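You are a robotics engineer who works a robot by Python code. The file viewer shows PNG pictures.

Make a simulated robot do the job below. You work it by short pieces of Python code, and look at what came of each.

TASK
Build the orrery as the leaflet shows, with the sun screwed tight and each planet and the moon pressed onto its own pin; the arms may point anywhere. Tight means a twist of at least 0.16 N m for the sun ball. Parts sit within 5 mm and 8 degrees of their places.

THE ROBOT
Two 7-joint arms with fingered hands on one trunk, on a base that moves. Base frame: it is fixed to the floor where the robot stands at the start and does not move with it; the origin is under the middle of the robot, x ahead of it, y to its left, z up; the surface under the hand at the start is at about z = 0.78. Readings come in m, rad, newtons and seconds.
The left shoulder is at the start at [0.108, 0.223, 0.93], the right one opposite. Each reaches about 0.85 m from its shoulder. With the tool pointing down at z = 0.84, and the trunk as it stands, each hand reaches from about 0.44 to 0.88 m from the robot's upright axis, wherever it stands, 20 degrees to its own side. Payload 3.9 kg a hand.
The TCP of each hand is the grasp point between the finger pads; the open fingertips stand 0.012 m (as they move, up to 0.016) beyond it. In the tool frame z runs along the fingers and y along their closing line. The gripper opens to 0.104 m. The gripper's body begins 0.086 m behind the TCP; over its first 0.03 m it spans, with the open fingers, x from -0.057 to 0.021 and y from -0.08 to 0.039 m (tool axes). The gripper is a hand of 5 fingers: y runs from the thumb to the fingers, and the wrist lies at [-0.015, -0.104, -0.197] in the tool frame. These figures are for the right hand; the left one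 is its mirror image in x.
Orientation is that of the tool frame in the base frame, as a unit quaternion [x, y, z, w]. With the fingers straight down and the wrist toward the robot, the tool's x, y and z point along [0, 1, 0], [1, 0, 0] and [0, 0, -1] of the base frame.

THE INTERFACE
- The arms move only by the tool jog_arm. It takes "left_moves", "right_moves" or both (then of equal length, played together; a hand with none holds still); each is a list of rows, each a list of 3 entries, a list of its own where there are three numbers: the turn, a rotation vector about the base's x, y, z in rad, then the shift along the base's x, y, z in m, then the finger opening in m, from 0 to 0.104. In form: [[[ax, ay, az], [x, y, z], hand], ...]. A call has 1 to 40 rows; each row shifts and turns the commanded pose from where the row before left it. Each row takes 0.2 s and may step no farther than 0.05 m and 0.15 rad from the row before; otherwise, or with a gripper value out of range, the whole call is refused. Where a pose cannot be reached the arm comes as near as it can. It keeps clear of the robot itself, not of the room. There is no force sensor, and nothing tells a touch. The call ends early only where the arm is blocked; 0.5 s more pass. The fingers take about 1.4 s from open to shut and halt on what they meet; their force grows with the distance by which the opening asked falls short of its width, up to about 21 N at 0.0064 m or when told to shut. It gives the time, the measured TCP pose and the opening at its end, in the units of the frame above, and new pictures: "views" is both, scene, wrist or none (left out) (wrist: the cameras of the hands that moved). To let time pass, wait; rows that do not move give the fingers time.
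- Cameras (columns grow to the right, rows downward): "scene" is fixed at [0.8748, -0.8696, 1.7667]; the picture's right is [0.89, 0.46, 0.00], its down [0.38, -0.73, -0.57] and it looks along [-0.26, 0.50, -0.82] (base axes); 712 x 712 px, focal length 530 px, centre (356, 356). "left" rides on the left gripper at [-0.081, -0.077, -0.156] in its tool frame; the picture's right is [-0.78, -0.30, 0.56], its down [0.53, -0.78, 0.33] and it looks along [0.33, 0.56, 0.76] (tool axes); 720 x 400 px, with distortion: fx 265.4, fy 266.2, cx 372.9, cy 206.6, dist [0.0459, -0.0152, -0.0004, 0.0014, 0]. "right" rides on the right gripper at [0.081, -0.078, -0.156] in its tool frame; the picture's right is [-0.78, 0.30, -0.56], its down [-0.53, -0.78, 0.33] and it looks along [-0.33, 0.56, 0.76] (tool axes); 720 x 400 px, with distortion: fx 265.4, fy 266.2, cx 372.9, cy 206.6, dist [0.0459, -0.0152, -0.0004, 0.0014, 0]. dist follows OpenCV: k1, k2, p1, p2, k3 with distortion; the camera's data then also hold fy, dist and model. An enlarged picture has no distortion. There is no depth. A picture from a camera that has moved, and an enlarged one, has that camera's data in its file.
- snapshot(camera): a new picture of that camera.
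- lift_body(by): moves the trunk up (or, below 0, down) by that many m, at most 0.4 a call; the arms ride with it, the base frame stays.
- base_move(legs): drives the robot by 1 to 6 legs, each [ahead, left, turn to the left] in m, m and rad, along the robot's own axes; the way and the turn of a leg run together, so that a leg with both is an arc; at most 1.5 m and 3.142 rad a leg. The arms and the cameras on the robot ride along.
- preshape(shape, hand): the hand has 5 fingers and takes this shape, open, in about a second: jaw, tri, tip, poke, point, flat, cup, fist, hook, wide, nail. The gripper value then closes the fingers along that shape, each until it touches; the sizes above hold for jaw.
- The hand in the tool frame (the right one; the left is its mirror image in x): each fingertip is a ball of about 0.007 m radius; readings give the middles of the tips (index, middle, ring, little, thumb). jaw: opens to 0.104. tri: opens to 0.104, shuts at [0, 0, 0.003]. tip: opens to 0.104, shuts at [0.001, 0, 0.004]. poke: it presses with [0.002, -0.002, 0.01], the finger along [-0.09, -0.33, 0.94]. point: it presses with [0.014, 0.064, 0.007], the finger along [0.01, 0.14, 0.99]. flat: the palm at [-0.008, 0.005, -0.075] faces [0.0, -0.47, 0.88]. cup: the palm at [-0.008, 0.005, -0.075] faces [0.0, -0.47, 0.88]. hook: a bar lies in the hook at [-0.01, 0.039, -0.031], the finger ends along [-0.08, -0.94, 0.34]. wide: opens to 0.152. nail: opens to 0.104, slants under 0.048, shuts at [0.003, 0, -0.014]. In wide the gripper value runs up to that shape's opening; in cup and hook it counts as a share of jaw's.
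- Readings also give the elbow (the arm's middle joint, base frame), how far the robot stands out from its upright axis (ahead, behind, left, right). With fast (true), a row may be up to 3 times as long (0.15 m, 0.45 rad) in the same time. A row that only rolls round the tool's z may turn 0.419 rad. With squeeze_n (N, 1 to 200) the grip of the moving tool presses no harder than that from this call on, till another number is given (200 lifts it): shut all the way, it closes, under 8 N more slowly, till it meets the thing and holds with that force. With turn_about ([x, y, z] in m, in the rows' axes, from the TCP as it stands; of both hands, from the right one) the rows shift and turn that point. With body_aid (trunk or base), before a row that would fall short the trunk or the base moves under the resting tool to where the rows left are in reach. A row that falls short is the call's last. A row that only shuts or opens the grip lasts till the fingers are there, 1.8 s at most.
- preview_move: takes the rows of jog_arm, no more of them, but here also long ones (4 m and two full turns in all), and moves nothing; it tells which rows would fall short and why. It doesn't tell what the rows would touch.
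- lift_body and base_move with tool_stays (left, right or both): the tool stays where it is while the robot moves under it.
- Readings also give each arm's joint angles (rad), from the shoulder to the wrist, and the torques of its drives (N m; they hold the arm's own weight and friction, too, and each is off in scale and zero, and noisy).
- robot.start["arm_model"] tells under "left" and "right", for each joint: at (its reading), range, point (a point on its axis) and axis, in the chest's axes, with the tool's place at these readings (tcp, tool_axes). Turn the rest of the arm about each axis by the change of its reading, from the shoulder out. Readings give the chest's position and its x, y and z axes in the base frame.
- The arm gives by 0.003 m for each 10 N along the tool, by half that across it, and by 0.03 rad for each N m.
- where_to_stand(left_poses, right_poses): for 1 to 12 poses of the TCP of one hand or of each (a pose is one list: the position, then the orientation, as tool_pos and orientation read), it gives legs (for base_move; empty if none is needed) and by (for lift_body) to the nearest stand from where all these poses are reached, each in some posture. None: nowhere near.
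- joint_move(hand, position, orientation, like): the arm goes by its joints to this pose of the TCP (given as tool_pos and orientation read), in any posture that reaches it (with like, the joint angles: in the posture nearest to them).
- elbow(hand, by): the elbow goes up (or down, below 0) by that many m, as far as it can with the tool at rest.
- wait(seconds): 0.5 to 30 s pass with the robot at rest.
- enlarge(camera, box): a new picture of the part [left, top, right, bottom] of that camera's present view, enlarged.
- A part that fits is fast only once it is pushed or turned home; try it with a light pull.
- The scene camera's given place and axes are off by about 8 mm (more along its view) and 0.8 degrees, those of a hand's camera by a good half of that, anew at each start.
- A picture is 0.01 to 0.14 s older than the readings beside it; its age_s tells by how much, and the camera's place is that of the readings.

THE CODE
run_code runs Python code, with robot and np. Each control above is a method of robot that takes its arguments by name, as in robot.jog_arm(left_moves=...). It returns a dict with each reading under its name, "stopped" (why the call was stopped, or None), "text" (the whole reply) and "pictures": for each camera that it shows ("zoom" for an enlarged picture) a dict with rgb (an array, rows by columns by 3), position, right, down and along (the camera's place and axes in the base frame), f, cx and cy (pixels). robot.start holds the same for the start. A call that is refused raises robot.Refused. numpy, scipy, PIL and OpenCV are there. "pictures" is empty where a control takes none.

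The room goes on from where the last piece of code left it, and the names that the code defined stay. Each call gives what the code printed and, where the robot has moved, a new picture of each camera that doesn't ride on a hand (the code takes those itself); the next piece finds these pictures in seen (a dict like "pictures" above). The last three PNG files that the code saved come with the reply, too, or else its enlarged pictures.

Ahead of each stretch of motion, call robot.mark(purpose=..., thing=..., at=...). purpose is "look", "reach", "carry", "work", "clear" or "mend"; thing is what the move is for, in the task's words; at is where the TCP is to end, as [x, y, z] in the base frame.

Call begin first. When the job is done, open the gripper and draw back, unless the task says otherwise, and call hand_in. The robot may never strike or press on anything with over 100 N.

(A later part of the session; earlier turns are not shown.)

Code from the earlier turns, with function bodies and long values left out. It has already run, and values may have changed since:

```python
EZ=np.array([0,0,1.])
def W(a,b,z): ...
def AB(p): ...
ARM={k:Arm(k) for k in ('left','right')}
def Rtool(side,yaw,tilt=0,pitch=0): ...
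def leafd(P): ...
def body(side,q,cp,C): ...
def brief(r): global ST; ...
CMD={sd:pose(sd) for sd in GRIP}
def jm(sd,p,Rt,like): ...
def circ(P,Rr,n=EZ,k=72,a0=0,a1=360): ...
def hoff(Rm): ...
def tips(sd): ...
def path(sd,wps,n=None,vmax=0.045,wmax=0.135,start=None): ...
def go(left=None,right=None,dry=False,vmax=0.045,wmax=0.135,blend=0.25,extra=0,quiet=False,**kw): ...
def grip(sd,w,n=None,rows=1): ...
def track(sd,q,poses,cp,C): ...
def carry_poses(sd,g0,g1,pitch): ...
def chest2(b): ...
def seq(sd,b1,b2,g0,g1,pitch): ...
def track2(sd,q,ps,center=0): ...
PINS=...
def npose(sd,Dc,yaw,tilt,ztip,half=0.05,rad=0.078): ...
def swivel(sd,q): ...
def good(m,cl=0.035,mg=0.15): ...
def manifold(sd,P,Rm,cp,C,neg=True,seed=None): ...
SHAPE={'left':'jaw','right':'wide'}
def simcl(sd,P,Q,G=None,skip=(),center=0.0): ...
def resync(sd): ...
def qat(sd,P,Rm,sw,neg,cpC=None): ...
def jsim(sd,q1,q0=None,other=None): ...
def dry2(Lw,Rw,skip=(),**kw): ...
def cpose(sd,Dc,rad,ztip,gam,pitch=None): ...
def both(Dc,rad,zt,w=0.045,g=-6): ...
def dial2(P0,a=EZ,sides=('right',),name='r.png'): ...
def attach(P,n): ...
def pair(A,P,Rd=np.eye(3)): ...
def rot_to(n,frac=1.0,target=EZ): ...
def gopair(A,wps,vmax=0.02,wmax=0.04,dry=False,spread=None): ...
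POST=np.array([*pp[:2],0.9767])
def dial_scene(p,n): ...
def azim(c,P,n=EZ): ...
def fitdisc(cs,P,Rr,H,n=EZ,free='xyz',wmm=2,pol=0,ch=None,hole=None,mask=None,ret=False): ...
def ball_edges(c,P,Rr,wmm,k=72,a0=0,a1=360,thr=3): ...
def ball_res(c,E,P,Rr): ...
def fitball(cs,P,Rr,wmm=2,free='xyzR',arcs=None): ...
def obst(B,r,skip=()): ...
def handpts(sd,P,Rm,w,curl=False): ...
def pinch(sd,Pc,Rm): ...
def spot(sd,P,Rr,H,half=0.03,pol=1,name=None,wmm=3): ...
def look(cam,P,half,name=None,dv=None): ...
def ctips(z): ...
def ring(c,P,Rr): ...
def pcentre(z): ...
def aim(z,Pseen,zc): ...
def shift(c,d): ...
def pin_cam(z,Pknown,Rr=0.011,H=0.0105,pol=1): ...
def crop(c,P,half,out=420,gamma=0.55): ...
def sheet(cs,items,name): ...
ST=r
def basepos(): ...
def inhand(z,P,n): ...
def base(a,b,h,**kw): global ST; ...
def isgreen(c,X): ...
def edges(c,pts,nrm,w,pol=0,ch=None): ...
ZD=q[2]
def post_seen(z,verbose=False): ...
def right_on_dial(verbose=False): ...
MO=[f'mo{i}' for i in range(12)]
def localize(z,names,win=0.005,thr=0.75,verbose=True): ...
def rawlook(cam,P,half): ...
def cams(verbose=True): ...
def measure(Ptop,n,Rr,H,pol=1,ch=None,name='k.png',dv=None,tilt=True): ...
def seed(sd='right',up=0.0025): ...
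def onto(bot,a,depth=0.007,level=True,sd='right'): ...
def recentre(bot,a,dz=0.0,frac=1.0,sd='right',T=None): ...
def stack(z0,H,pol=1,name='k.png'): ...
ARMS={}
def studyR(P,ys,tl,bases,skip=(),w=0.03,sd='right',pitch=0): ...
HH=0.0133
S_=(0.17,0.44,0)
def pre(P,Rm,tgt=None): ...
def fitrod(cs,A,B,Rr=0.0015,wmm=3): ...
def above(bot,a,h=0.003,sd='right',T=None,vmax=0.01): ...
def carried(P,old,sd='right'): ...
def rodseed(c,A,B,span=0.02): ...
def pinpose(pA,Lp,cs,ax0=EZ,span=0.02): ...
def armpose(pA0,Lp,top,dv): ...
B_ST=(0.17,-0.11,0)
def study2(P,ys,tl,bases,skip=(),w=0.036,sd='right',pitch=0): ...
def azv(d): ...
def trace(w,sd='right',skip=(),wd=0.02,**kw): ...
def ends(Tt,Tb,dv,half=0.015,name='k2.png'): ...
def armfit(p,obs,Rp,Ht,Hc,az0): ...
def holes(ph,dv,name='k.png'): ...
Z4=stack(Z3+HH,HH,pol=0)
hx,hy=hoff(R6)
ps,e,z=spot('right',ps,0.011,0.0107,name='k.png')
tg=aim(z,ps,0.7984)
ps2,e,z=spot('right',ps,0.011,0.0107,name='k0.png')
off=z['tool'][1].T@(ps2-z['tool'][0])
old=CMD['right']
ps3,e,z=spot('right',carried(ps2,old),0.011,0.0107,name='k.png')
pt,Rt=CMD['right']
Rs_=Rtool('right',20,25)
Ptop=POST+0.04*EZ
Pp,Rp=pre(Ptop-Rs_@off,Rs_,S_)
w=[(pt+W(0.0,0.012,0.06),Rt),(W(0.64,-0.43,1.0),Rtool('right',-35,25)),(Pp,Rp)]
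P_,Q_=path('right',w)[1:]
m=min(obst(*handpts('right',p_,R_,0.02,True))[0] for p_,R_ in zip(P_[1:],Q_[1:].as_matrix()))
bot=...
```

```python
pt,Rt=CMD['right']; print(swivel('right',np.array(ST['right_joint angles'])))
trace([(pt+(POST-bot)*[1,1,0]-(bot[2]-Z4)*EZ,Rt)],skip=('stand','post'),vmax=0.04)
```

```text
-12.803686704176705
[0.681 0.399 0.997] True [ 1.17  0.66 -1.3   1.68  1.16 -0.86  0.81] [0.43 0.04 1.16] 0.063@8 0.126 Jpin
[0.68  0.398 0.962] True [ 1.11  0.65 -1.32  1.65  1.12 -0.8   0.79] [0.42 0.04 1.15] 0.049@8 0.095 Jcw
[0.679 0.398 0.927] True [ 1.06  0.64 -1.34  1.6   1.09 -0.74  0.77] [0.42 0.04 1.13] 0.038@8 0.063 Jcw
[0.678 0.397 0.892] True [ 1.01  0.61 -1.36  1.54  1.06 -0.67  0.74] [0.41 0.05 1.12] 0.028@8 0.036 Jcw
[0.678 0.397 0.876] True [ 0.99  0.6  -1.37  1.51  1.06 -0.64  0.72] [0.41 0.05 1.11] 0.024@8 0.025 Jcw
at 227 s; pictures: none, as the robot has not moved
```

```python
r=robot.elbow(hand='right',by=0.04); brief(r); resync('right')
top=CMD['right'][0]+CMD['right'][1]@off
p,a,bot=measure(top,EZ,0.011,0.0107,pol=1,dv=cams())
old=CMD['right']
above(bot,a,0.003)
p,a,bot=measure(carried(p,old),EZ,0.011,0.0107,pol=1,dv=cams())
```

```text
t 228.3 stopped None base [0.163 0.442] h -0.5 chest [0.141 0.446 1.264]
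 left tcp [0.6653 0.638  1.1455] w 0.0453 elbow [0.3  0.96 1.18] cl 0.129 q [ 0.89  1.17 -0.8   1.87  2.07 -0.59 -0.72]
 right tcp [0.6815 0.397  1.0173] w 0.0209 elbow [0.44 0.02 1.21] cl 0.114 q [ 1.38  0.69 -1.53  1.7   1.25 -0.76  0.89]
  right: 5 marks res 0.02 mm dv [ 0.1 -0.9 -1.3 -0.4  0.1  0.6]
  left: 5 marks res 0.02 mm dv [-0.8 -0.2 -0.6 -0.4  0.1 -0.7]
top [0.6807 0.4026 1.016 ] axis [-0.0181  0.0078  0.9998] bottom-post mm [ 3.53  1.3  28.59] res 0.088 85
t 229.6
 right [0.6788 0.3954 0.9929] w 0.0209 err mm [ 0.9 -1.2  1. ] deg [-0.2 -0.3  0.1] el [0.43 0.02 1.2 ] cl 0.101 q [ 1.33  0.69 -1.54  1.69  1.23 -0.72  0.88]
  right: 6 marks res 0.02 mm dv [-0.3 -0.2  0.6 -0.8  0.3  0.9]
  left: 5 marks res 0.01 mm dv [-1.  -0.1 -0.6 -0.3  0.2 -0.7]
top [0.6775 0.4003 0.9902] axis [0.0115 0.0152 0.9998] bottom-post mm [ 0.05 -1.05  2.81] res 0.065 85
at 230 s; pictures: scene, k.png
```

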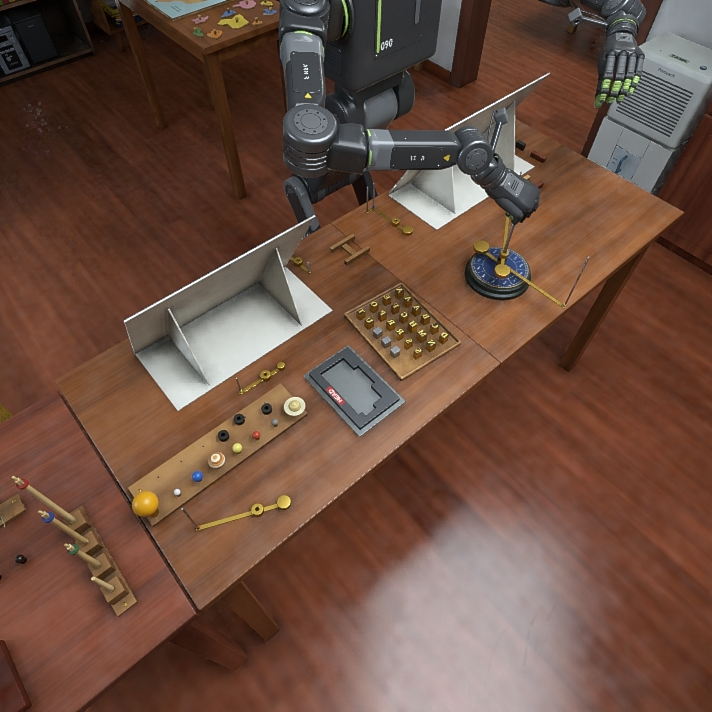

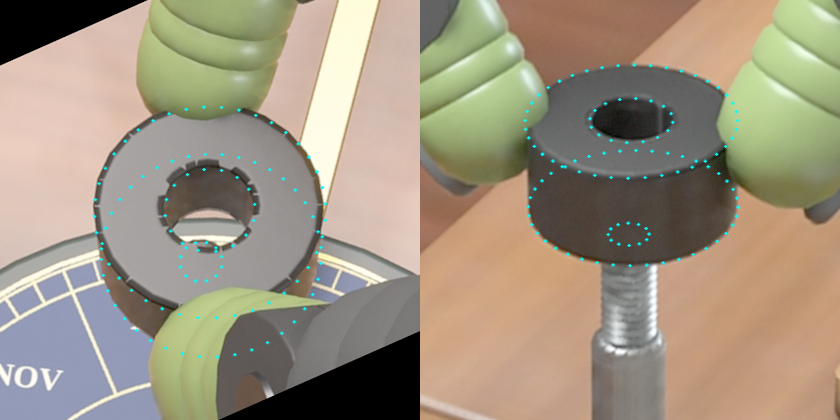

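```python
old=CMD['right']
go(right=[recentre(bot,a,dz=-0.002,frac=0.5),recentre(bot,a,dz=-0.0115,frac=0.5)],vmax=0.005,blend=0)
p,a,bot=measure(carried(p,old),EZ,0.011,0.0107,pol=1,dv=cams(False),name='k0.png')
if np.linalg.norm((bot-POST)[:2])<0.0011 and a[2]>0.999 and bot[2]-POST[2]<-0.006:
    old=CMD['right']
    go(right=[recentre(bot,EZ,dz=-0.002),recentre(bot,EZ,dz=-0.017)],vmax=0.005,blend=0)
    p,a,bot=measure(carried(p,old),EZ,0.011,0.0107,pol=1,dv=cams(False))
```

```text
t 230.6
 right [0.6793 0.3975 0.9798] w 0.0209 err mm [ 1.5 -0.  -0.6] deg [-0.1 -0.  -0. ] el [0.43 0.03 1.19] cl 0.095 q [ 1.3   0.68 -1.54  1.68  1.21 -0.7   0.88]
top [0.6777 0.4021 0.9791] axis [0.0158 0.0014 0.9999] bottom-post mm [ 0.25  0.92 -8.25] res 0.082 85
t 231.9
 right [0.6787 0.3966 0.9647] w 0.0210 err mm [1.1 0.  1.3] deg [-0.  -0.   0.1] el [0.43 0.02 1.18] cl 0.086 q [ 1.27  0.68 -1.55  1.66  1.19 -0.67  0.88]
top [0.6766 0.4015 0.9628] axis [-0.0187 -0.01    0.9998] bottom-post mm [ -0.49   0.39 -24.63] res 0.057 80
at 232 s; pictures: scene, k0.png, k.png
```

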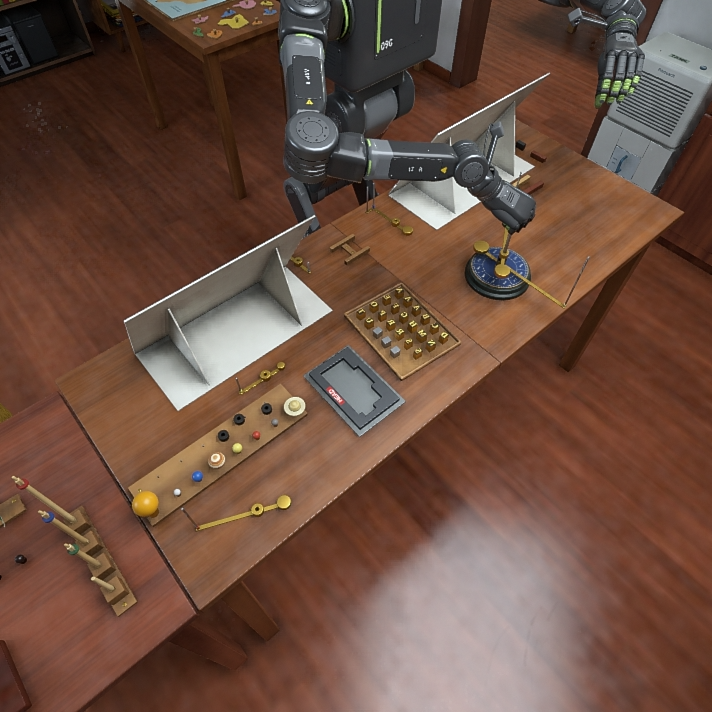

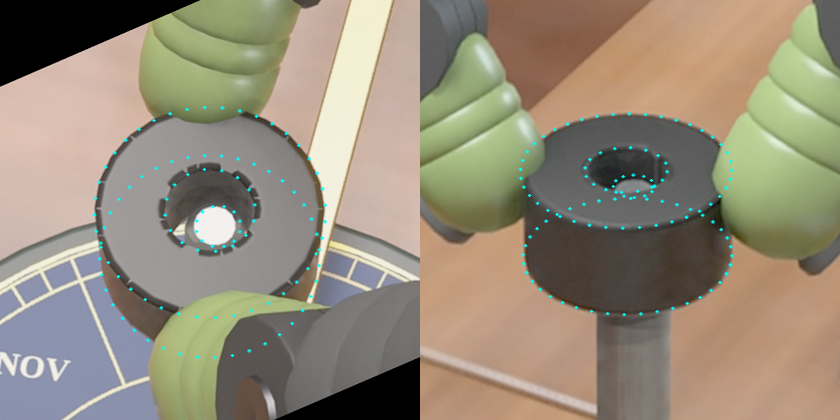

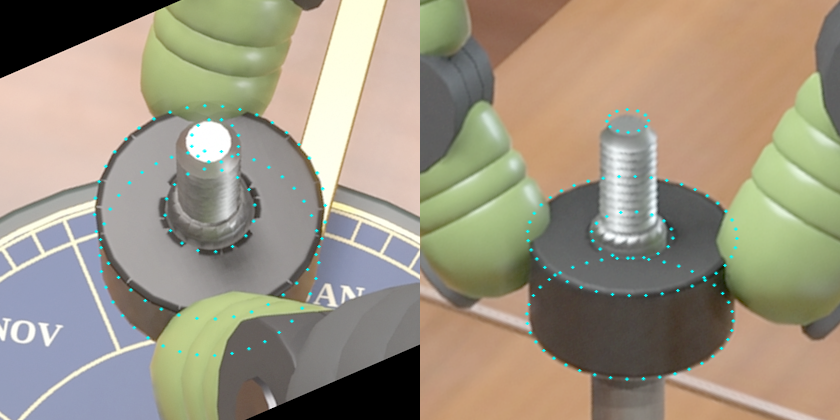

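```python
old=CMD['right']; pt,Rt=old
tg=pt+W(0.0004,0.0,-(bot[2]-Z4-0.0005))
go(right=[(pt+W(0.0003,0,-0.02),Rt),(tg,Rt)],vmax=0.02,blend=0)
p,a,bot=measure(carried(p,old),EZ,0.011,0.0107,pol=1,dv=cams(),tilt=False); print(bot[2]-Z4)
if abs(bot[2]-Z4)<0.0025:
    robot.mark(purpose='clear',thing='spacer',at=[float(x) for x in W(0.68,0.33,0.95)])
    grip('right',0.035)
PM=np.array([*ARMS['mars'][:2],0.7898])
for tl in (25,15):
    print(tl); study2(PM,[20,35,45,60,85],tl,[B_ST,(0.19,-0.12,0),(0.17,-0.11,15)],skip=())
print(ST['text'][-700:])
```

```text
t 233.4
 right [0.6779 0.3974 0.8753] w 0.0211 err mm [-0.1  0.7 -0.3] deg [-0.  -0.   0.1] el [0.43 0.04 1.14] cl 0.048 q [ 1.14  0.61 -1.6   1.51  1.11 -0.52  0.84]
  right: 5 marks res 0.01 mm dv [-0.3 -0.7 -0.3 -1.6  0.1  0.2]
  left: 6 marks res 0.02 mm dv [-0.9 -0.3 -0.7 -0.3  0.1 -0.8]
top [0.6771 0.4019 0.8752] axis [0. 0. 1.] bottom-post mm [  -0.21    0.67 -112.2 ] res 0.099 75
0.000676703407234247
t 234.9
 right [0.6777 0.3989 0.8746] w 0.0352 err mm [-0.3  2.3 -1. ] deg [-0.  -0.   0.1] el [0.43 0.05 1.14] cl 0.047 q [ 1.13  0.61 -1.6   1.51  1.11 -0.52  0.84]
25
(0.17, -0.11, 0) | y20 h-2 - | y35 h8 - | y45 h21 - | y60 h41 - | y85 h68 -
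(0.19, -0.12, 0) | y20 h-2marsp cl76 sw11 [[-60, 11], [168, 168]] | y35 h8 - | y45 h21 - | y60 h41 - | y85 h68 -
(0.17, -0.11, 15) | y20 h-2marsp cl96 sw2 [[-71, 1]] | y35 h8marsp cl53 sw-1 [[-179, -179], [-58, 0], [167, 175]] | y45 h21 - | y60 h41 - | y85 h68 -
15
(0.17, -0.11, 0) | y20 h8marsp cl74 sw20 [[-52, 19], [171, 171]] | y35 h13 - | y45 h19 - | y60 h34 - | y85 h57 -
(0.19, -0.12, 0) | y20 h8marsp cl101 sw22 [[-63, 22]] | y35 h13marsp cl73 sw17 [[-50, 17], [170, 179]] | y45 h19 - | y60 h34 - | y85 h57 -
(0.17, -0.11, 15) | y20 h8marsp cl120 sw13 [[-72, 13]] | y35 h13marsp cl99 sw9 [[-65, 8]] | y45 h19marsp cl78 sw9 [[-177, -177], [-55, 8], [173, 178]] | y60 h34 - | y85 h57 -
-0.158]
right_width: 0.0352
right_shape: tip
right_fingertips: [[0.0003, 0.024, 0.0043], [-0.0091, -0.0034, -0.0474], [-0.0256, -0.0073, -0.056], [-0.0353, -0.0085, -0.0621], [0.0, -0.0249, 0.0029]]
right_joint angles: [1.134, 0.614, -1.599, 1.511, 1.107, -0.518, 0.84]
right_joint torques: [13.77, 1.78, 6.97, 2.92, 0.15, 0.77, 0.04]
right_elbow: [0.4172, -0.1147, 1.1427]
right joints allow a turn about the tool's z of: [2.443, 0.0]
trunk travel left (down, up): [-0.375, 0.017]
robot x, y, heading: [0.3171, 0.3486, -0.392]
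stands out: [0.569, 0.314, 0.596, 0.462]
chest position: [0.2974, 0.3615, 1.2603]
chest axes: [[0.9239, -0.3827, -0.0029], [0.3827, 0.9239, -0.0009], [0.003, -0.0003, 1.0]]
at 235 s; pictures: scene, k.png
```

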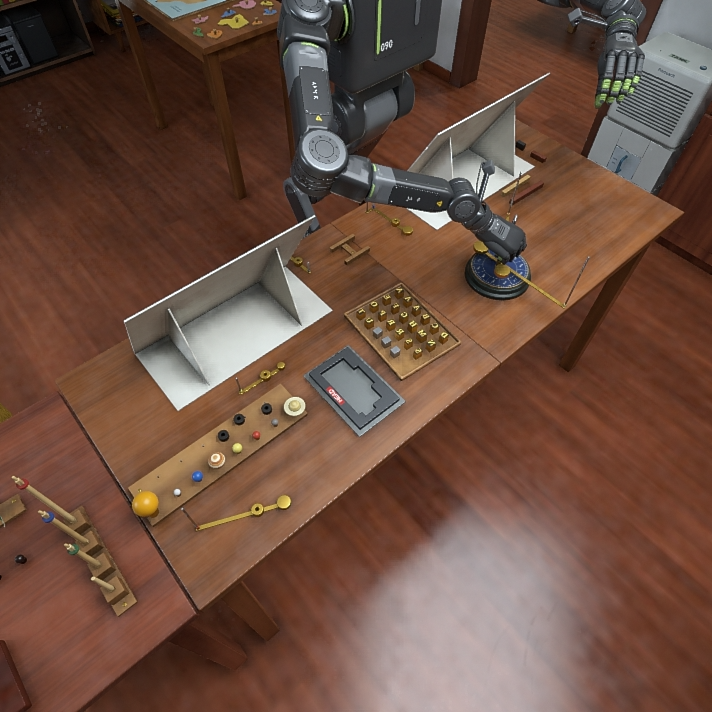

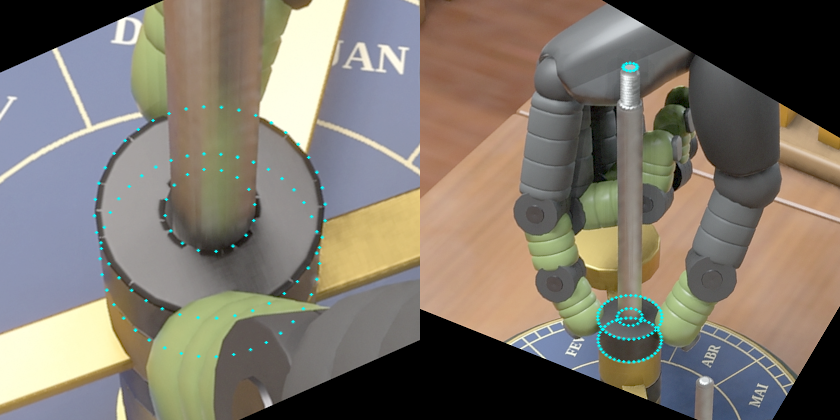

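```python
for tl in (25,18):
    print(tl); study2(PM,[-110,-100,-90,-80,-70],tl,[B_ST,(0.17,0.0,0),(0.17,0.1,0),(0.17,0.05,-20)],skip=())
```

```text
25
(0.17, -0.11, 0) | y-110 h25Bjupi cl42 sw31 [[9, 31]] | y-100 h25Bjupi cl49 sw29 [[8, 28]] | y-90 h31Bjupi cl57 sw34 [[7, 34]] | y-80 h35Bjupi cl64 sw41 [[8, 40]] | y-70 h35Bjupi cl63 sw44 [[4, 43]]
(0.17, 0.0, 0) | y-110 h25Bjupi cl61 sw48 [[7, 47], [165, 169]] | y-100 h25Bjupi cl65 sw45 [[9, 45]] | y-90 h31Bjupi cl63 sw43 [[10, 43]] | y-80 h35Bjupi cl57 sw42 [[14, 41]] | y-70 h35Bjupi cl48 sw39 [[15, 38]]
(0.17, 0.1, 0) | y-110 h25Bjupi cl34 sw46 [[13, 46]] | y-100 h25Bjupi cl47 sw44 [[8, 43], [163, 163]] | y-90 h31Bjupi cl48 sw43 [[14, 42], [162, 165]] | y-80 h35Bjupi cl42 sw41 [[16, 40], [156, 160]] | y-70 h35Bjupi cl35 sw39 [[23, 39], [157, 162]]
(0.17, 0.05, -20) | y-110 h25 - | y-100 h25 - | y-90 h31 - | y-80 h35 - | y-70 h35 -
18
(0.17, -0.11, 0) | y-110 h35Bjupi cl46 sw47 [[6, 46]] | y-100 h37Bjupi cl74 sw49 [[5, 49]] | y-90 h42Bjupi cl79 sw47 [[3, 47]] | y-80 h44Bjupi cl80 sw47 [[2, 46]] | y-70 h40marsp cl75 sw44 [[1, 44]]
(0.17, 0.0, 0) | y-110 h35Bjupi cl47 sw49 [[2, 48], [165, 174]] | y-100 h37Bjupi cl69 sw47 [[0, 46], [169, 172]] | y-90 h42Bjupi cl71 sw45 [[5, 45], [171, 171]] | y-80 h44Bjupi cl69 sw43 [[7, 42]] | y-70 h40marsp cl62 sw41 [[10, 40]]
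(0.17, 0.1, 0) | y-110 h35 - | y-100 h37Bjupi cl41 sw45 [[1, 45], [164, 168]] | y-90 h42Bjupi cl52 sw44 [[4, 43], [165, 169]] | y-80 h44Bjupi cl53 sw43 [[10, 43], [163, 166]] | y-70 h40marsp cl47 sw40 [[12, 39], [159, 164]]
(0.17, 0.05, -20) | y-110 h35 - | y-100 h37 - | y-90 h42 - | y-80 h44 - | y-70 h40 -
at 235 s; pictures: none, as the robot has not moved
```

```python
M_ST=(0.17,-0.06,0); RM=Rtool('right',-92,23); PgM=pinch('right',PM,RM)
Pp,Rp=pre(np.array([*PgM[:2],1.0]),RM,M_ST); print(AB(Pp))
pt,Rt=CMD['right']; hx,hy=hoff(Rt)
w=[(pt-0.012*hx+0.014*EZ,Rt),(pt-0.06*hx+0.06*EZ,Rtool('right',12,25)),(W(0.73,0.22,0.99),Rtool('right',-35,24)),(Pp,Rp,0.034)]
trace(w,skip=('stand',),wd=0.035)
def trace2(sd,q,poses,cpC,skip=(),wd=0.034):
    cp,C=cpC
    for p_,R_ in poses:
        q,ok=ARM[sd].ik(C.T@(p_-cp),C.T@R_,q,center=0.0); B_,r_,el=body(sd,q,cp,C); d=leafd(B_)-r_; o=obst(*handpts(sd,p_,R_,wd,SHAPE[sd]=='tip'),skip)
        print(AB(p_).round(3),ok,q.round(2),'sw %.0f'%swivel(sd,q),AB(el).round(2),'%.3f@%d'%(d.min(),d.argmin()),'%.3f %s'%o)
    return q
for sw in (10,20,30):
    s=qat('right',Pp,Rp,sw,True); print(s[0],s[1],s[2],s[3].round(2))
    trace2('right',s[3],[(PgM+h*EZ,RM) for h in np.linspace(1.0-PgM[2],0,6)],chest2(M_ST))
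```

```text
[0.7588 0.0961 1.    ]
[0.684 0.379 0.897] True [ 1.18  0.66 -1.59  1.53  1.19 -0.53  0.79] [0.42 0.04 1.16] 0.059@8 0.022 post
[0.696 0.346 0.931] True [ 1.22  0.75 -1.56  1.6   1.15 -0.6   0.89] [0.41 0.01 1.18] 0.074@11 0.048 post
[0.704 0.321 0.948] True [ 1.23  0.8  -1.54  1.66  1.03 -0.66  1.07] [0.4  0.   1.18] 0.078@11 0.070 post
[0.71  0.298 0.961] True [ 1.23  0.84 -1.5   1.7   0.92 -0.74  1.26] [ 0.39 -0.01  1.19] 0.081@11 0.089 post
[0.716 0.278 0.971] True [ 1.23  0.87 -1.47  1.74  0.83 -0.83  1.42] [ 0.39 -0.01  1.19] 0.085@11 0.107 post
[0.721 0.259 0.98 ] True [ 1.23  0.88 -1.45  1.77  0.75 -0.93  1.56] [ 0.39 -0.02  1.19] 0.087@11 0.123 post
[0.725 0.24  0.986] True [ 1.23  0.89 -1.43  1.79  0.7  -1.03  1.69] [ 0.38 -0.02  1.19] 0.089@11 0.140 post
[0.73  0.222 0.99 ] True [ 1.23  0.89 -1.42  1.79  0.65 -1.13  1.81] [ 0.38 -0.02  1.19] 0.090@11 0.152 Jcw
[0.734 0.203 0.992] True [ 1.23  0.88 -1.41  1.78  0.62 -1.23  1.91] [ 0.39 -0.02  1.19] 0.091@11 0.165 Jcw
[0.739 0.185 0.994] True [ 1.23  0.86 -1.4   1.75  0.61 -1.32  2.  ] [ 0.39 -0.01  1.19] 0.091@11 0.178 Jcw
[0.743 0.167 0.996] True [ 1.23  0.84 -1.39  1.72  0.6  -1.41  2.09] [ 0.4  -0.01  1.19] 0.092@11 0.191 Jcw
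[0.747 0.149 0.998] True [ 1.24  0.81 -1.38  1.67  0.6  -1.5   2.17] [ 0.4  -0.    1.19] 0.092@8 0.205 Jcw
[0.751 0.132 0.999] True [ 1.24  0.78 -1.37  1.61  0.6  -1.58  2.24] [0.41 0.01 1.19] 0.089@8 0.219 Jcw
[0.755 0.116 1.   ] True [ 1.25  0.75 -1.36  1.53  0.6  -1.65  2.31] [0.42 0.01 1.19] 0.087@8 0.228 post
[0.757 0.103 1.   ] True [ 1.26  0.72 -1.35  1.46  0.6  -1.7   2.36] [0.42 0.02 1.18] 0.085@8 0.228 leaf
[0.759 0.096 1.   ] True [ 1.26  0.7  -1.34  1.42  0.61 -1.73  2.38] [0.43 0.03 1.18] 0.084@8 0.228 leaf
10.159900108196648 0.14825072498832043 0.4364660339065054 [ 1.55  0.7  -1.8   1.42  0.88 -1.57  2.56]
[ 0.768 -0.401  1.   ] True [ 1.54  0.68 -1.8   1.4   0.88 -1.57  2.55] sw 10 [ 0.45 -0.47  1.25] 0.146@11 0.132 marspin
[ 0.768 -0.401  0.959] True [ 1.47  0.65 -1.82  1.35  0.85 -1.51  2.59] sw 11 [ 0.45 -0.47  1.23] 0.123@11 0.103 marspin
[ 0.768 -0.401  0.917] True [ 1.4   0.62 -1.84  1.29  0.82 -1.44  2.63] sw 13 [ 0.45 -0.46  1.21] 0.099@11 0.080 marspin
[ 0.768 -0.401  0.876] True [ 1.33  0.58 -1.86  1.2   0.79 -1.37  2.66] sw 14 [ 0.46 -0.44  1.19] 0.076@11 0.063 marspin
[ 0.768 -0.401  0.834] True [ 1.25  0.52 -1.87  1.09  0.76 -1.3   2.68] sw 15 [ 0.46 -0.43  1.16] 0.054@11 0.056 Bjupiter
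[ 0.768 -0.401  0.793] True [ 1.18  0.45 -1.88  0.94  0.75 -1.21  2.68] sw 16 [ 0.46 -0.41  1.14] 0.032@10 0.032 Bjupiter
19.797353120934154 0.17424032909108703 0.3777338772888097 [ 1.67  0.66 -2.01  1.42  1.   -1.48  2.62]
[ 0.768 -0.401  1.   ] True [ 1.67  0.64 -2.01  1.4   1.01 -1.48  2.62] sw 20 [ 0.45 -0.46  1.28] 0.166@12 0.132 marspin
[ 0.768 -0.401  0.959] True [ 1.59  0.62 -2.03  1.35  0.97 -1.42  2.66] sw 21 [ 0.46 -0.46  1.26] 0.141@12 0.103 marspin
[ 0.768 -0.401  0.917] True [ 1.51  0.58 -2.05  1.29  0.94 -1.36  2.7 ] sw 23 [ 0.46 -0.45  1.24] 0.118@12 0.080 marspin
[ 0.768 -0.401  0.876] True [ 1.43  0.54 -2.06  1.2   0.91 -1.3   2.73] sw 24 [ 0.47 -0.44  1.21] 0.095@12 0.063 marspin
[ 0.768 -0.401  0.834] True [ 1.35  0.49 -2.07  1.09  0.89 -1.23  2.74] sw 25 [ 0.47 -0.42  1.18] 0.071@11 0.056 Bjupiter
[ 0.768 -0.401  0.793] True [ 1.25  0.42 -2.07  0.94  0.88 -1.15  2.74] sw 26 [ 0.47 -0.4   1.16] 0.047@11 0.032 Bjupiter
29.957523111180592 0.19792443451332814 0.3187937411276027 [ 1.79  0.6  -2.22  1.42  1.12 -1.37  2.68]
[ 0.768 -0.401  1.   ] True [ 1.78  0.59 -2.22  1.4   1.13 -1.38  2.68] sw 30 [ 0.46 -0.45  1.31] 0.182@13 0.132 marspin
[ 0.768 -0.401  0.959] True [ 1.7   0.56 -2.23  1.35  1.1  -1.32  2.72] sw 31 [ 0.46 -0.44  1.29] 0.157@13 0.103 marspin
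[ 0.768 -0.401  0.917] True [ 1.62  0.53 -2.25  1.29  1.06 -1.27  2.76] sw 33 [ 0.47 -0.43  1.26] 0.134@13 0.080 marspin
[ 0.768 -0.401  0.876] True [ 1.53  0.49 -2.26  1.2   1.04 -1.21  2.79] sw 34 [ 0.48 -0.42  1.23] 0.110@12 0.063 marspin
[ 0.768 -0.401  0.834] True [ 1.43  0.44 -2.26  1.09  1.02 -1.15  2.8 ] sw 35 [ 0.48 -0.41  1.2 ] 0.087@12 0.056 Bjupiter
[ 0.768 -0.401  0.793] True [ 1.32  0.38 -2.26  0.94  1.01 -1.08  2.8 ] sw 36 [ 0.48 -0.39  1.17] 0.061@11 0.032 Bjupiter
at 235 s; pictures: none, as the robot has not moved
```

```python
r=go(right=[(pt-0.012*hx+0.014*EZ,Rt),(pt-0.06*hx+0.065*EZ,Rtool('right',12,25)),(W(0.715,0.28,0.975),Rtool('right',-5,24),0.034)])
s=qat('right',Pp,Rp,22,True); print(s[:3],s[3].round(2))
wst=jsim('right',s[3]); print(wst)
robot.mark(purpose='reach',thing='Mars arm',at=[float(x) for x in PgM])
if wst>0.05:
    jm('right',Pp,Rp,s[3])
    Z5=stack(Z4+0.011,0.011,pol=1)
```

```text
t 236.4
 right [0.716  0.2783 0.9754] w 0.0355 err mm [ 1.  -1.7  0.4] deg [0.1 0.1 0.1] el [ 0.39 -0.02  1.19] cl 0.088 q [ 1.24  0.87 -1.47  1.73  0.92 -0.79  1.27]
(np.float64(20.962274126392693), np.float64(0.17708646871877745), np.float64(0.36967652881926005)) [ 1.69  0.65 -2.04  1.42  1.01 -1.47  2.63]
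   [0.71 0.28 0.98] 0.088 leaf other 0.285
   [0.72 0.27 0.97] 0.095 leaf other 0.284
   [0.72 0.25 0.96] 0.104 leaf other 0.290
   [0.73 0.23 0.95] 0.114 leaf other 0.301
   [0.74 0.21 0.95] 0.125 leaf other 0.317
   [0.74 0.19 0.96] 0.137 leaf other 0.326
   [0.75 0.16 0.96] 0.150 leaf other 0.326
   [0.75 0.13 0.98] 0.163 leaf other 0.326
   [0.76 0.1  1.  ] 0.177 leaf other 0.326
0.08806435902115678
t 238.7 stopped None base [0.163 0.442] h -0.5 chest [0.142 0.445 1.263]
 left tcp [0.6651 0.6376 1.1458] w 0.0453 elbow [0.3  0.96 1.19] cl 0.129 q [ 0.89  1.17 -0.8   1.87  2.07 -0.59 -0.72]
 right tcp [0.7587 0.0957 0.9992] w 0.0355 elbow [0.44 0.03 1.27] cl 0.168 q [ 1.63  0.68 -1.94  1.44  0.96 -1.52  2.61]
top z 0.8758 (expected 0.8748) lateral 0.09 mm res 0.05
at 239 s; pictures: scene, k.png
```

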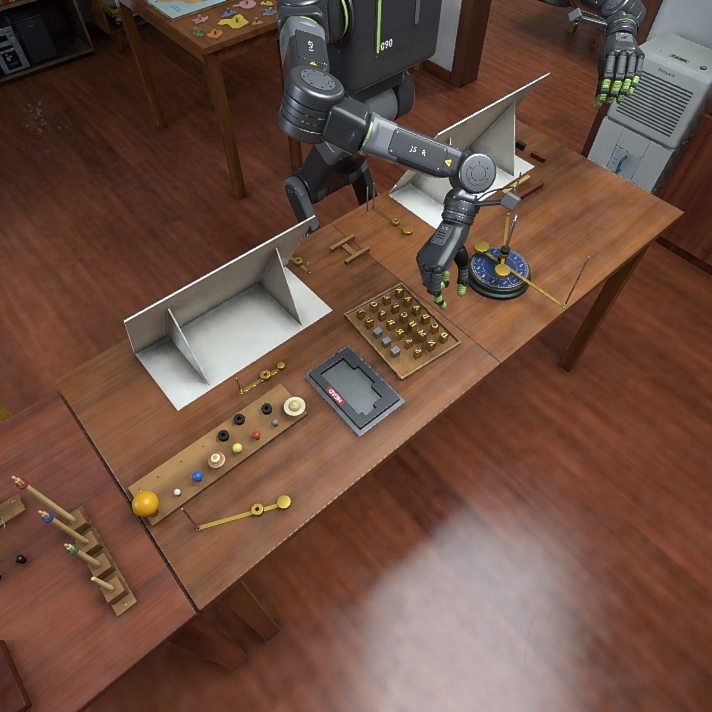

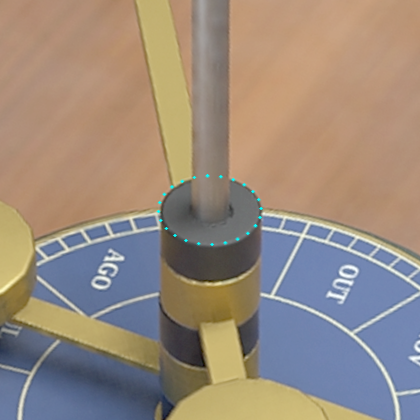

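```python
dvl=localize(rawlook('left',np.array([*POST[:2],ZD]),0.065),MO,0.008,0.7)
zl=look('left',POST,0.02,dv=dvl); zs=look('scene',POST,0.02)
sheet([crop(zs,POST,0.012),crop(zl,POST,0.012)],[circ(POST,0.00215,k=12)],'k.png')
base(*M_ST)
w=[(PgM+0.1*EZ,RM),(PgM+0.022*EZ,RM)]
trace(w+[(PgM,RM)],wd=0.034,vmax=0.04)
```

```text
left: 6 marks res 0.02 mm dv [-0.9 -0.2 -0.8 -0.5  0.1 -0.8]
t 242.4 None base [ 0.1749 -0.0622] h -0.2 [('left', [0.669, 0.133, 1.146]), ('right', [0.767, -0.408, 1.0])]
[ 0.767 -0.406  0.975] True [ 1.58  0.66 -1.95  1.4   0.94 -1.48  2.63] [ 0.46 -0.47  1.26] 0.146@12 0.110 marspin
[ 0.768 -0.402  0.932] True [ 1.5   0.62 -1.97  1.33  0.9  -1.42  2.68] [ 0.46 -0.46  1.24] 0.123@12 0.086 marspin
[ 0.768 -0.401  0.889] True [ 1.42  0.57 -1.99  1.25  0.87 -1.35  2.71] [ 0.47 -0.45  1.21] 0.099@12 0.067 marspin
[ 0.768 -0.401  0.846] True [ 1.34  0.52 -2.    1.14  0.84 -1.28  2.73] [ 0.47 -0.43  1.19] 0.075@11 0.060 marspin
[ 0.768 -0.401  0.812] True [ 1.27  0.47 -2.01  1.03  0.83 -1.22  2.74] [ 0.47 -0.42  1.17] 0.056@11 0.044 Bjupiter
[ 0.768 -0.401  0.793] True [ 1.23  0.44 -2.01  0.96  0.82 -1.18  2.74] [ 0.47 -0.41  1.15] 0.046@11 0.032 Bjupiter
at 242 s; pictures: scene, k.png
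```

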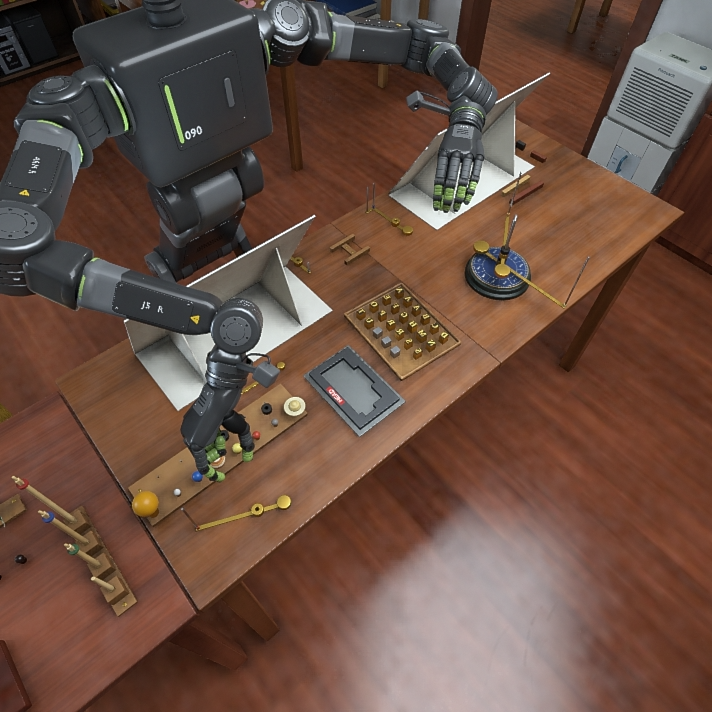

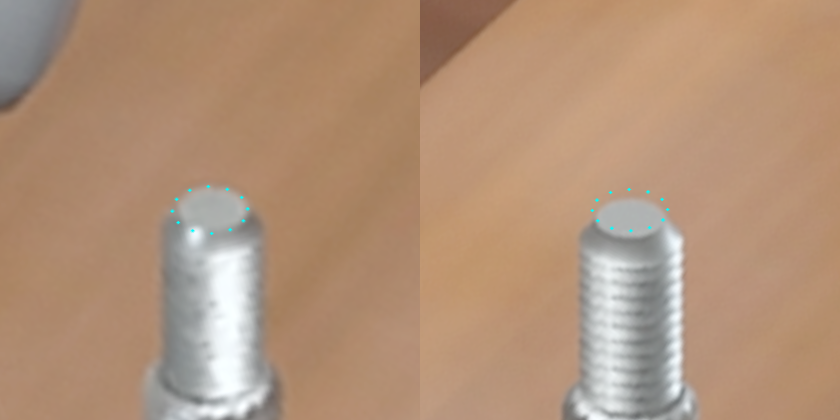

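```python
r=go(right=w,vmax=0.04)
ps,e,z=spot('right',np.array([*PM[:2],0.7937]),0.011,HH,pol=0,name='k.png'); print(AB(ps),e,AB(ps-pcentre(z)))
```

```text
t 243.9
 right [ 0.7695 -0.3988  0.8154] w 0.0355 err mm [1.4 2.3 0.6] deg [0.1 0.  0.1] el [ 0.47 -0.42  1.17] cl 0.057 q [ 1.27  0.48 -1.99  1.05  0.82 -1.24  2.74]
[ 0.7691 -0.4012  0.7937] 0.066930989168398 [-0.0011 -0.0031 -0.0182]
at 244 s; pictures: scene, k.png
```

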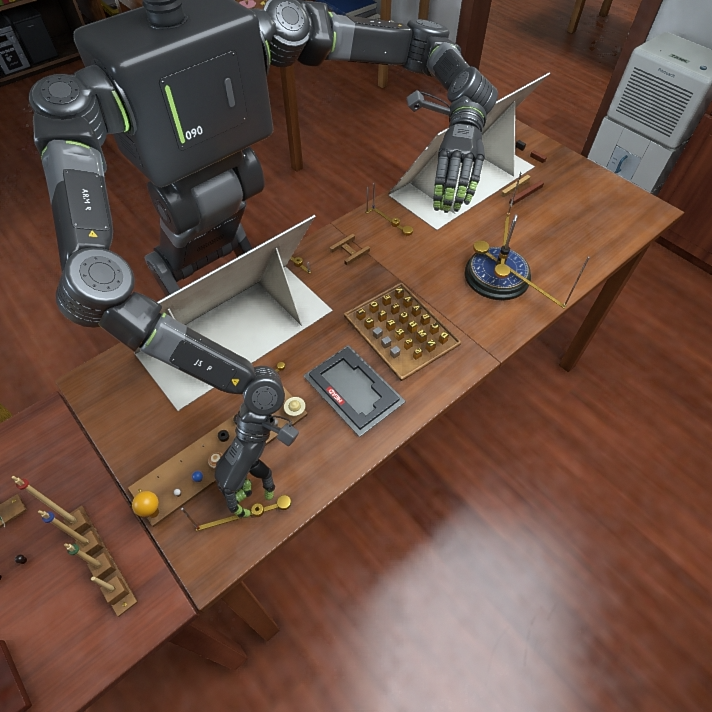

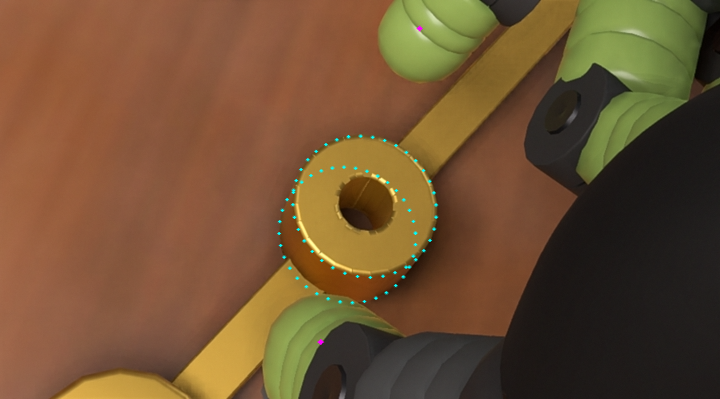

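```python
tg=aim(z,ps,0.7900); pt,Rt=CMD['right']; d=tg-pt; tg=pt+d*[0.65,0.65,1]; print(AB(d))
r=go(right=[(tg+0.01*EZ,Rt,0.035),(tg,Rt,0.034)],vmax=0.009,blend=0)
ps,e,z=spot('right',ps,0.011,HH,pol=0,name='k.png',wmm=2); print(AB(ps),e,AB(ps-pcentre(z)),AB(pcentre(z)))
zs=look('scene',PM,0.04); sheet([crop(zs,PM,0.04)],[circ(np.array([*PM[:2],0.7937]),0.011,k=24)]+list(tips('right')[[0,4]]),'k2.png')
```

```text
[-0.0011 -0.0031 -0.0221]
t 245.1
 right [ 0.7691 -0.4012  0.7927] w 0.0354 err mm [ 1.3  1.3 -0.2] deg [0.1 0.  0.1] el [ 0.47 -0.41  1.15] cl 0.044 q [ 1.22  0.45 -1.99  0.97  0.81 -1.19  2.74]
[ 0.7688 -0.4012  0.7937] 0.057763877467435255 [-0.0004  0.      0.0037] [ 0.7692 -0.4012  0.79  ]
at 245 s; pictures: scene, k.png, k2.png
```

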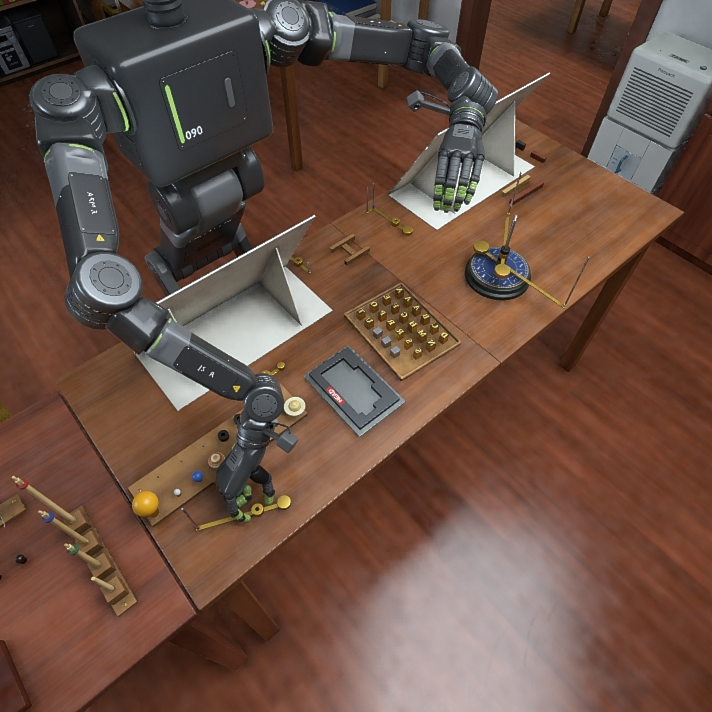

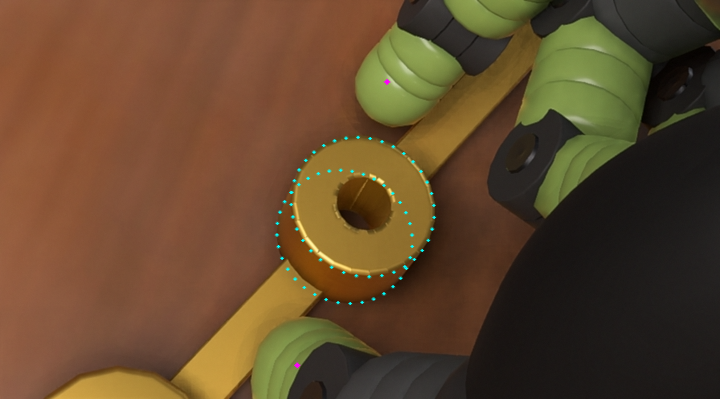

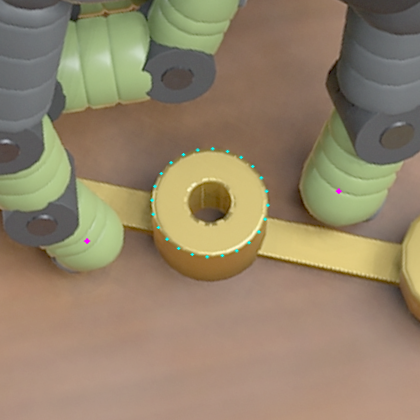

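```python
grip('right',0.0,16)
print(np.array(ST['right_fingertips'])[[0,4]].round(4), tips('right')[[0,4],2])
ps2,e,z=spot('right',ps,0.011,HH,pol=0,name='k0.png',wmm=2); print(AB(ps2),e,AB(ps2-pcentre(z)),AB(pcentre(z)))
robot.mark(purpose='carry',thing='Mars arm',at=[float(x) for x in POST+0.02*EZ])
old=CMD['right']; pt,Rt=old
hub0=np.array([*ps2[:2],0.7937]); offM=z['tool'][1].T@(hub0-z['tool'][0]); print(offM)
r=go(right=[(pt+0.015*EZ,Rt),(pt+0.06*EZ,Rt)],vmax=0.015,blend=0)
top=carried(hub0,old)
ps3,e,z=spot('right',top,0.011,HH,pol=0,name='k.png',wmm=2)
pm=top+0.112*azv(-114.5)+0.045*EZ
sheet([crop(look('scene',pm,0.1),pm,0.08),crop(look('right',pm,0.1),pm,0.08)],[pm+np.linspace(-0.055,0.052,6)[:,None]*EZ],'k2.png')
PINS.pop('marspin',None)
pt,Rt=CMD['right']; Rs_=Rtool('right',45,23)
Pp,Rp=pre(POST+0.043*EZ-Rs_@offM,Rs_,S_); print(AB(Pp))
w=[(pt+W(0,0.02,0.07),Rtool('right',-82,23)),(W(0.73,-0.27,1.0),Rtool('right',-30,23)),(Pp,Rp)]
trace(w,wmax=0.12)
```

```text
t 246.0
 right [ 0.7688 -0.4013  0.7929] w 0.0188 err mm [1.1 1.2 0. ] deg [0.1 0.  0.1] el [ 0.47 -0.41  1.15] cl 0.044 q [ 1.22  0.45 -1.99  0.97  0.81 -1.19  2.74]
[[ 0.0005  0.0165  0.0048]
 [-0.0004 -0.0187  0.0026]] [0.7886 0.7904]
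[ 0.7688 -0.4012  0.7937] 0.04793420128526224 [-0.0002  0.0001  0.0036] [ 0.769  -0.4013  0.7901]
[ 0.0019 -0.     -0.0001]
t 247.5
 right [ 0.7672 -0.4022  0.8516] w 0.0000 err mm [-0.5  0.4 -1.3] deg [0.1 0.  0.1] el [ 0.46 -0.44  1.19] cl 0.077 q [ 1.35  0.54 -1.98  1.18  0.83 -1.3   2.73]
[ 0.6833 -0.1044  1.0189]
[ 0.768 -0.395  0.884] True [ 1.41  0.58 -1.98  1.28  0.83 -1.32  2.69] [ 0.46 -0.45  1.21] 0.094@12 0.094 Bjupiter
[ 0.768 -0.383  0.923] True [ 1.49  0.64 -1.98  1.41  0.82 -1.33  2.62] [ 0.46 -0.47  1.23] 0.113@12 0.128 Bjupiter
[ 0.764 -0.369  0.941] True [ 1.54  0.69 -1.99  1.51  0.8  -1.3   2.55] [ 0.45 -0.48  1.25] 0.120@13 0.144 Bjupiter
[ 0.76  -0.355  0.956] True [ 1.58  0.72 -2.    1.59  0.78 -1.26  2.48] [ 0.44 -0.49  1.26] 0.125@13 0.159 Bjupiter
[ 0.755 -0.34   0.969] True [ 1.61  0.76 -2.    1.66  0.76 -1.22  2.41] [ 0.44 -0.5   1.26] 0.129@14 0.156 leaf
[ 0.749 -0.325  0.979] True [ 1.64  0.78 -2.01  1.71  0.75 -1.16  2.34] [ 0.43 -0.5   1.27] 0.132@14 0.153 leaf
[ 0.743 -0.309  0.987] True [ 1.66  0.81 -2.01  1.76  0.75 -1.1   2.25] [ 0.42 -0.51  1.28] 0.134@14 0.151 leaf
[ 0.738 -0.293  0.994] True [ 1.68  0.82 -2.02  1.79  0.75 -1.03  2.17] [ 0.42 -0.51  1.28] 0.136@15 0.150 leaf
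[ 0.732 -0.277  0.998] True [ 1.7   0.83 -2.02  1.81  0.76 -0.96  2.08] [ 0.42 -0.52  1.28] 0.138@15 0.150 leaf
[ 0.728 -0.262  1.002] True [ 1.71  0.84 -2.03  1.82  0.78 -0.88  1.98] [ 0.42 -0.52  1.29] 0.139@15 0.151 leaf
[ 0.723 -0.247  1.005] True [ 1.72  0.84 -2.04  1.82  0.82 -0.8   1.87] [ 0.42 -0.52  1.29] 0.142@15 0.153 leaf
[ 0.718 -0.232  1.007] True [ 1.74  0.83 -2.06  1.82  0.88 -0.71  1.75] [ 0.42 -0.51  1.29] 0.146@15 0.157 leaf
[ 0.714 -0.216  1.01 ] True [ 1.76  0.81 -2.08  1.8   0.96 -0.62  1.61] [ 0.42 -0.51  1.3 ] 0.151@15 0.162 leaf
[ 0.709 -0.201  1.012] True [ 1.79  0.79 -2.11  1.78  1.08 -0.54  1.44] [ 0.42 -0.5   1.31] 0.157@15 0.168 leaf
[ 0.705 -0.186  1.014] True [ 1.82  0.75 -2.15  1.74  1.24 -0.45  1.24] [ 0.43 -0.5   1.31] 0.164@15 0.175 leaf
[ 0.701 -0.17   1.016] True [ 1.84  0.71 -2.18  1.71  1.47 -0.39  0.97] [ 0.44 -0.49  1.32] 0.171@15 0.183 leaf
[ 0.696 -0.155  1.017] True [ 1.82  0.68 -2.15  1.66  1.71 -0.39  0.65] [ 0.44 -0.48  1.32] 0.176@14 0.192 leaf
[ 0.692 -0.139  1.018] True [ 1.75  0.67 -2.05  1.61  1.88 -0.46  0.38] [ 0.45 -0.47  1.3 ] 0.176@13 0.198 Bsaturn
[ 0.688 -0.124  1.019] True [ 1.68  0.64 -1.96  1.55  1.98 -0.55  0.17] [ 0.46 -0.47  1.29] 0.174@12 0.203 Bsaturn
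[ 0.685 -0.111  1.019] True [ 1.64  0.61 -1.89  1.5   2.05 -0.62  0.03] [ 0.46 -0.46  1.28] 0.171@12 0.204 leaf
[ 0.683 -0.104  1.019] True [ 1.62  0.59 -1.85  1.47  2.08 -0.66 -0.05] [ 0.47 -0.45  1.27] 0.169@11 0.205 leaf
at 247 s; pictures: scene, k0.png, k.png, k2.png
```

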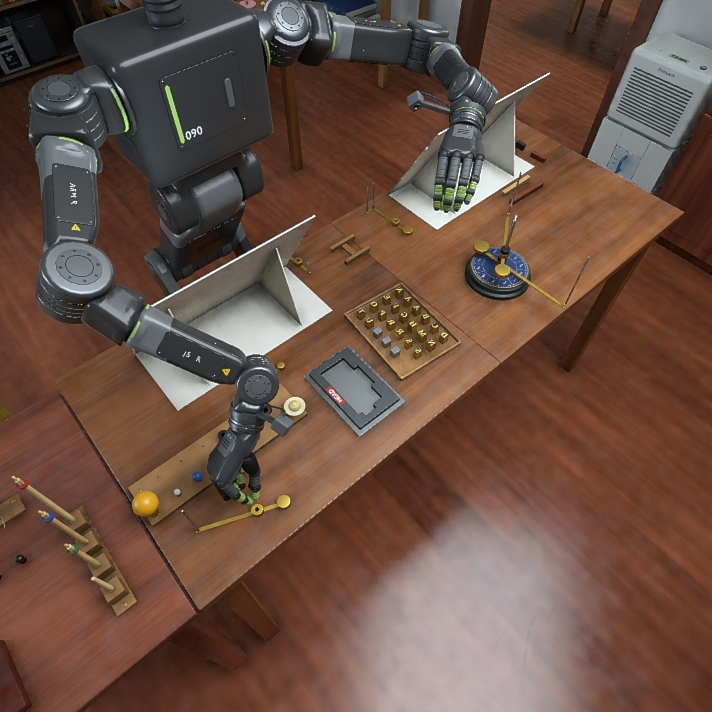

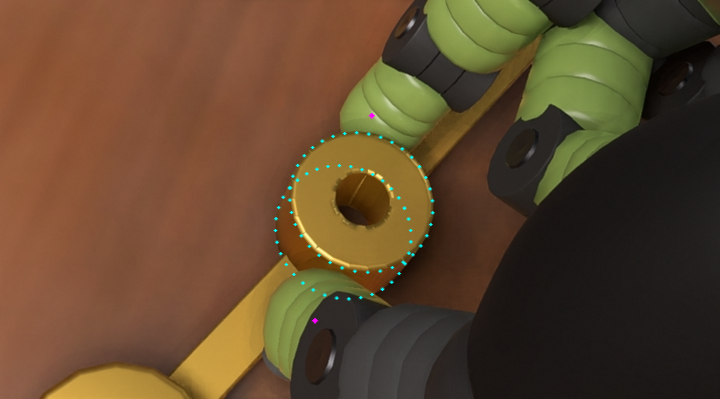

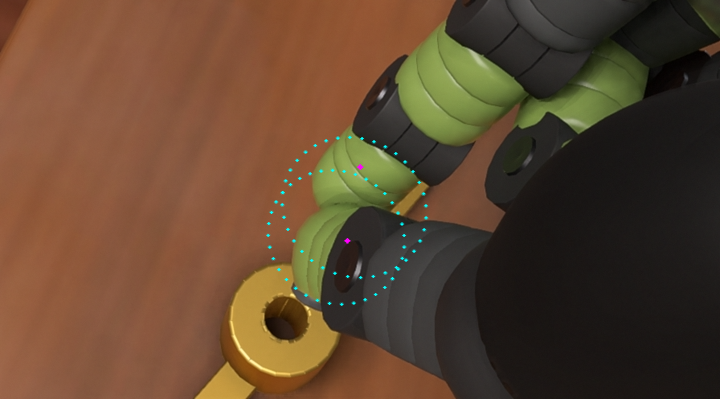

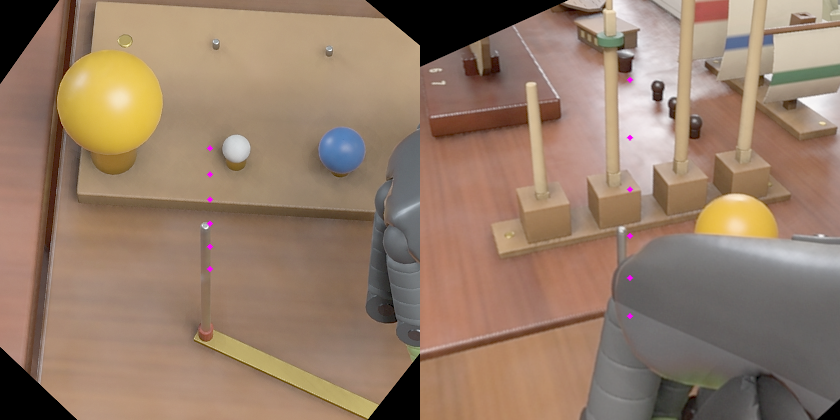

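```python
PINS['marspin']=(np.array([*W(0.724,-0.504,0)[:2],0.78]),0.89,0.003)
RM=Rtool('right',-84,23); PgM=pinch('right',np.array([*ps2[:2],0.7906]),RM)+W(-0.001,-0.001,0)
robot.mark(purpose='mend',thing='Mars arm',at=[float(x) for x in PgM])
pt,Rt=CMD['right']
w=[(PgM+0.04*EZ,RM,0.035),(PgM+0.02*EZ,RM,0.035)]
dry2(None,w+[(PgM,RM)])
r=go(right=w,vmax=0.012,wmax=0.05)
ps,e,z=spot('right',np.array([*ps2[:2],0.7937]),0.011,HH,pol=0,name='k.png'); print(AB(ps),e,AB(ps-pcentre(z)))
```

```text
right 2 ok True armcl 0.042 hand 0.037 Bjupiter@1 margin 0.30 end q [ 1.24  0.51 -2.02  1.06  0.74 -1.11  2.7 ] sw 23
hand to hand 0.387
t 248.9
 right [ 0.7685 -0.4026  0.813 ] w 0.0336 err mm [ 2.  -0.3 -0.6] deg [ 0.2  0.1 -0. ] el [ 0.46 -0.44  1.17] cl 0.054 q [ 1.28  0.54 -2.02  1.13  0.75 -1.15  2.7 ]
[ 0.7694 -0.4001  0.7937] 0.09358265545063738 [ 0.0007  0.0003 -0.0159]
at 249 s; pictures: scene, k.png
```

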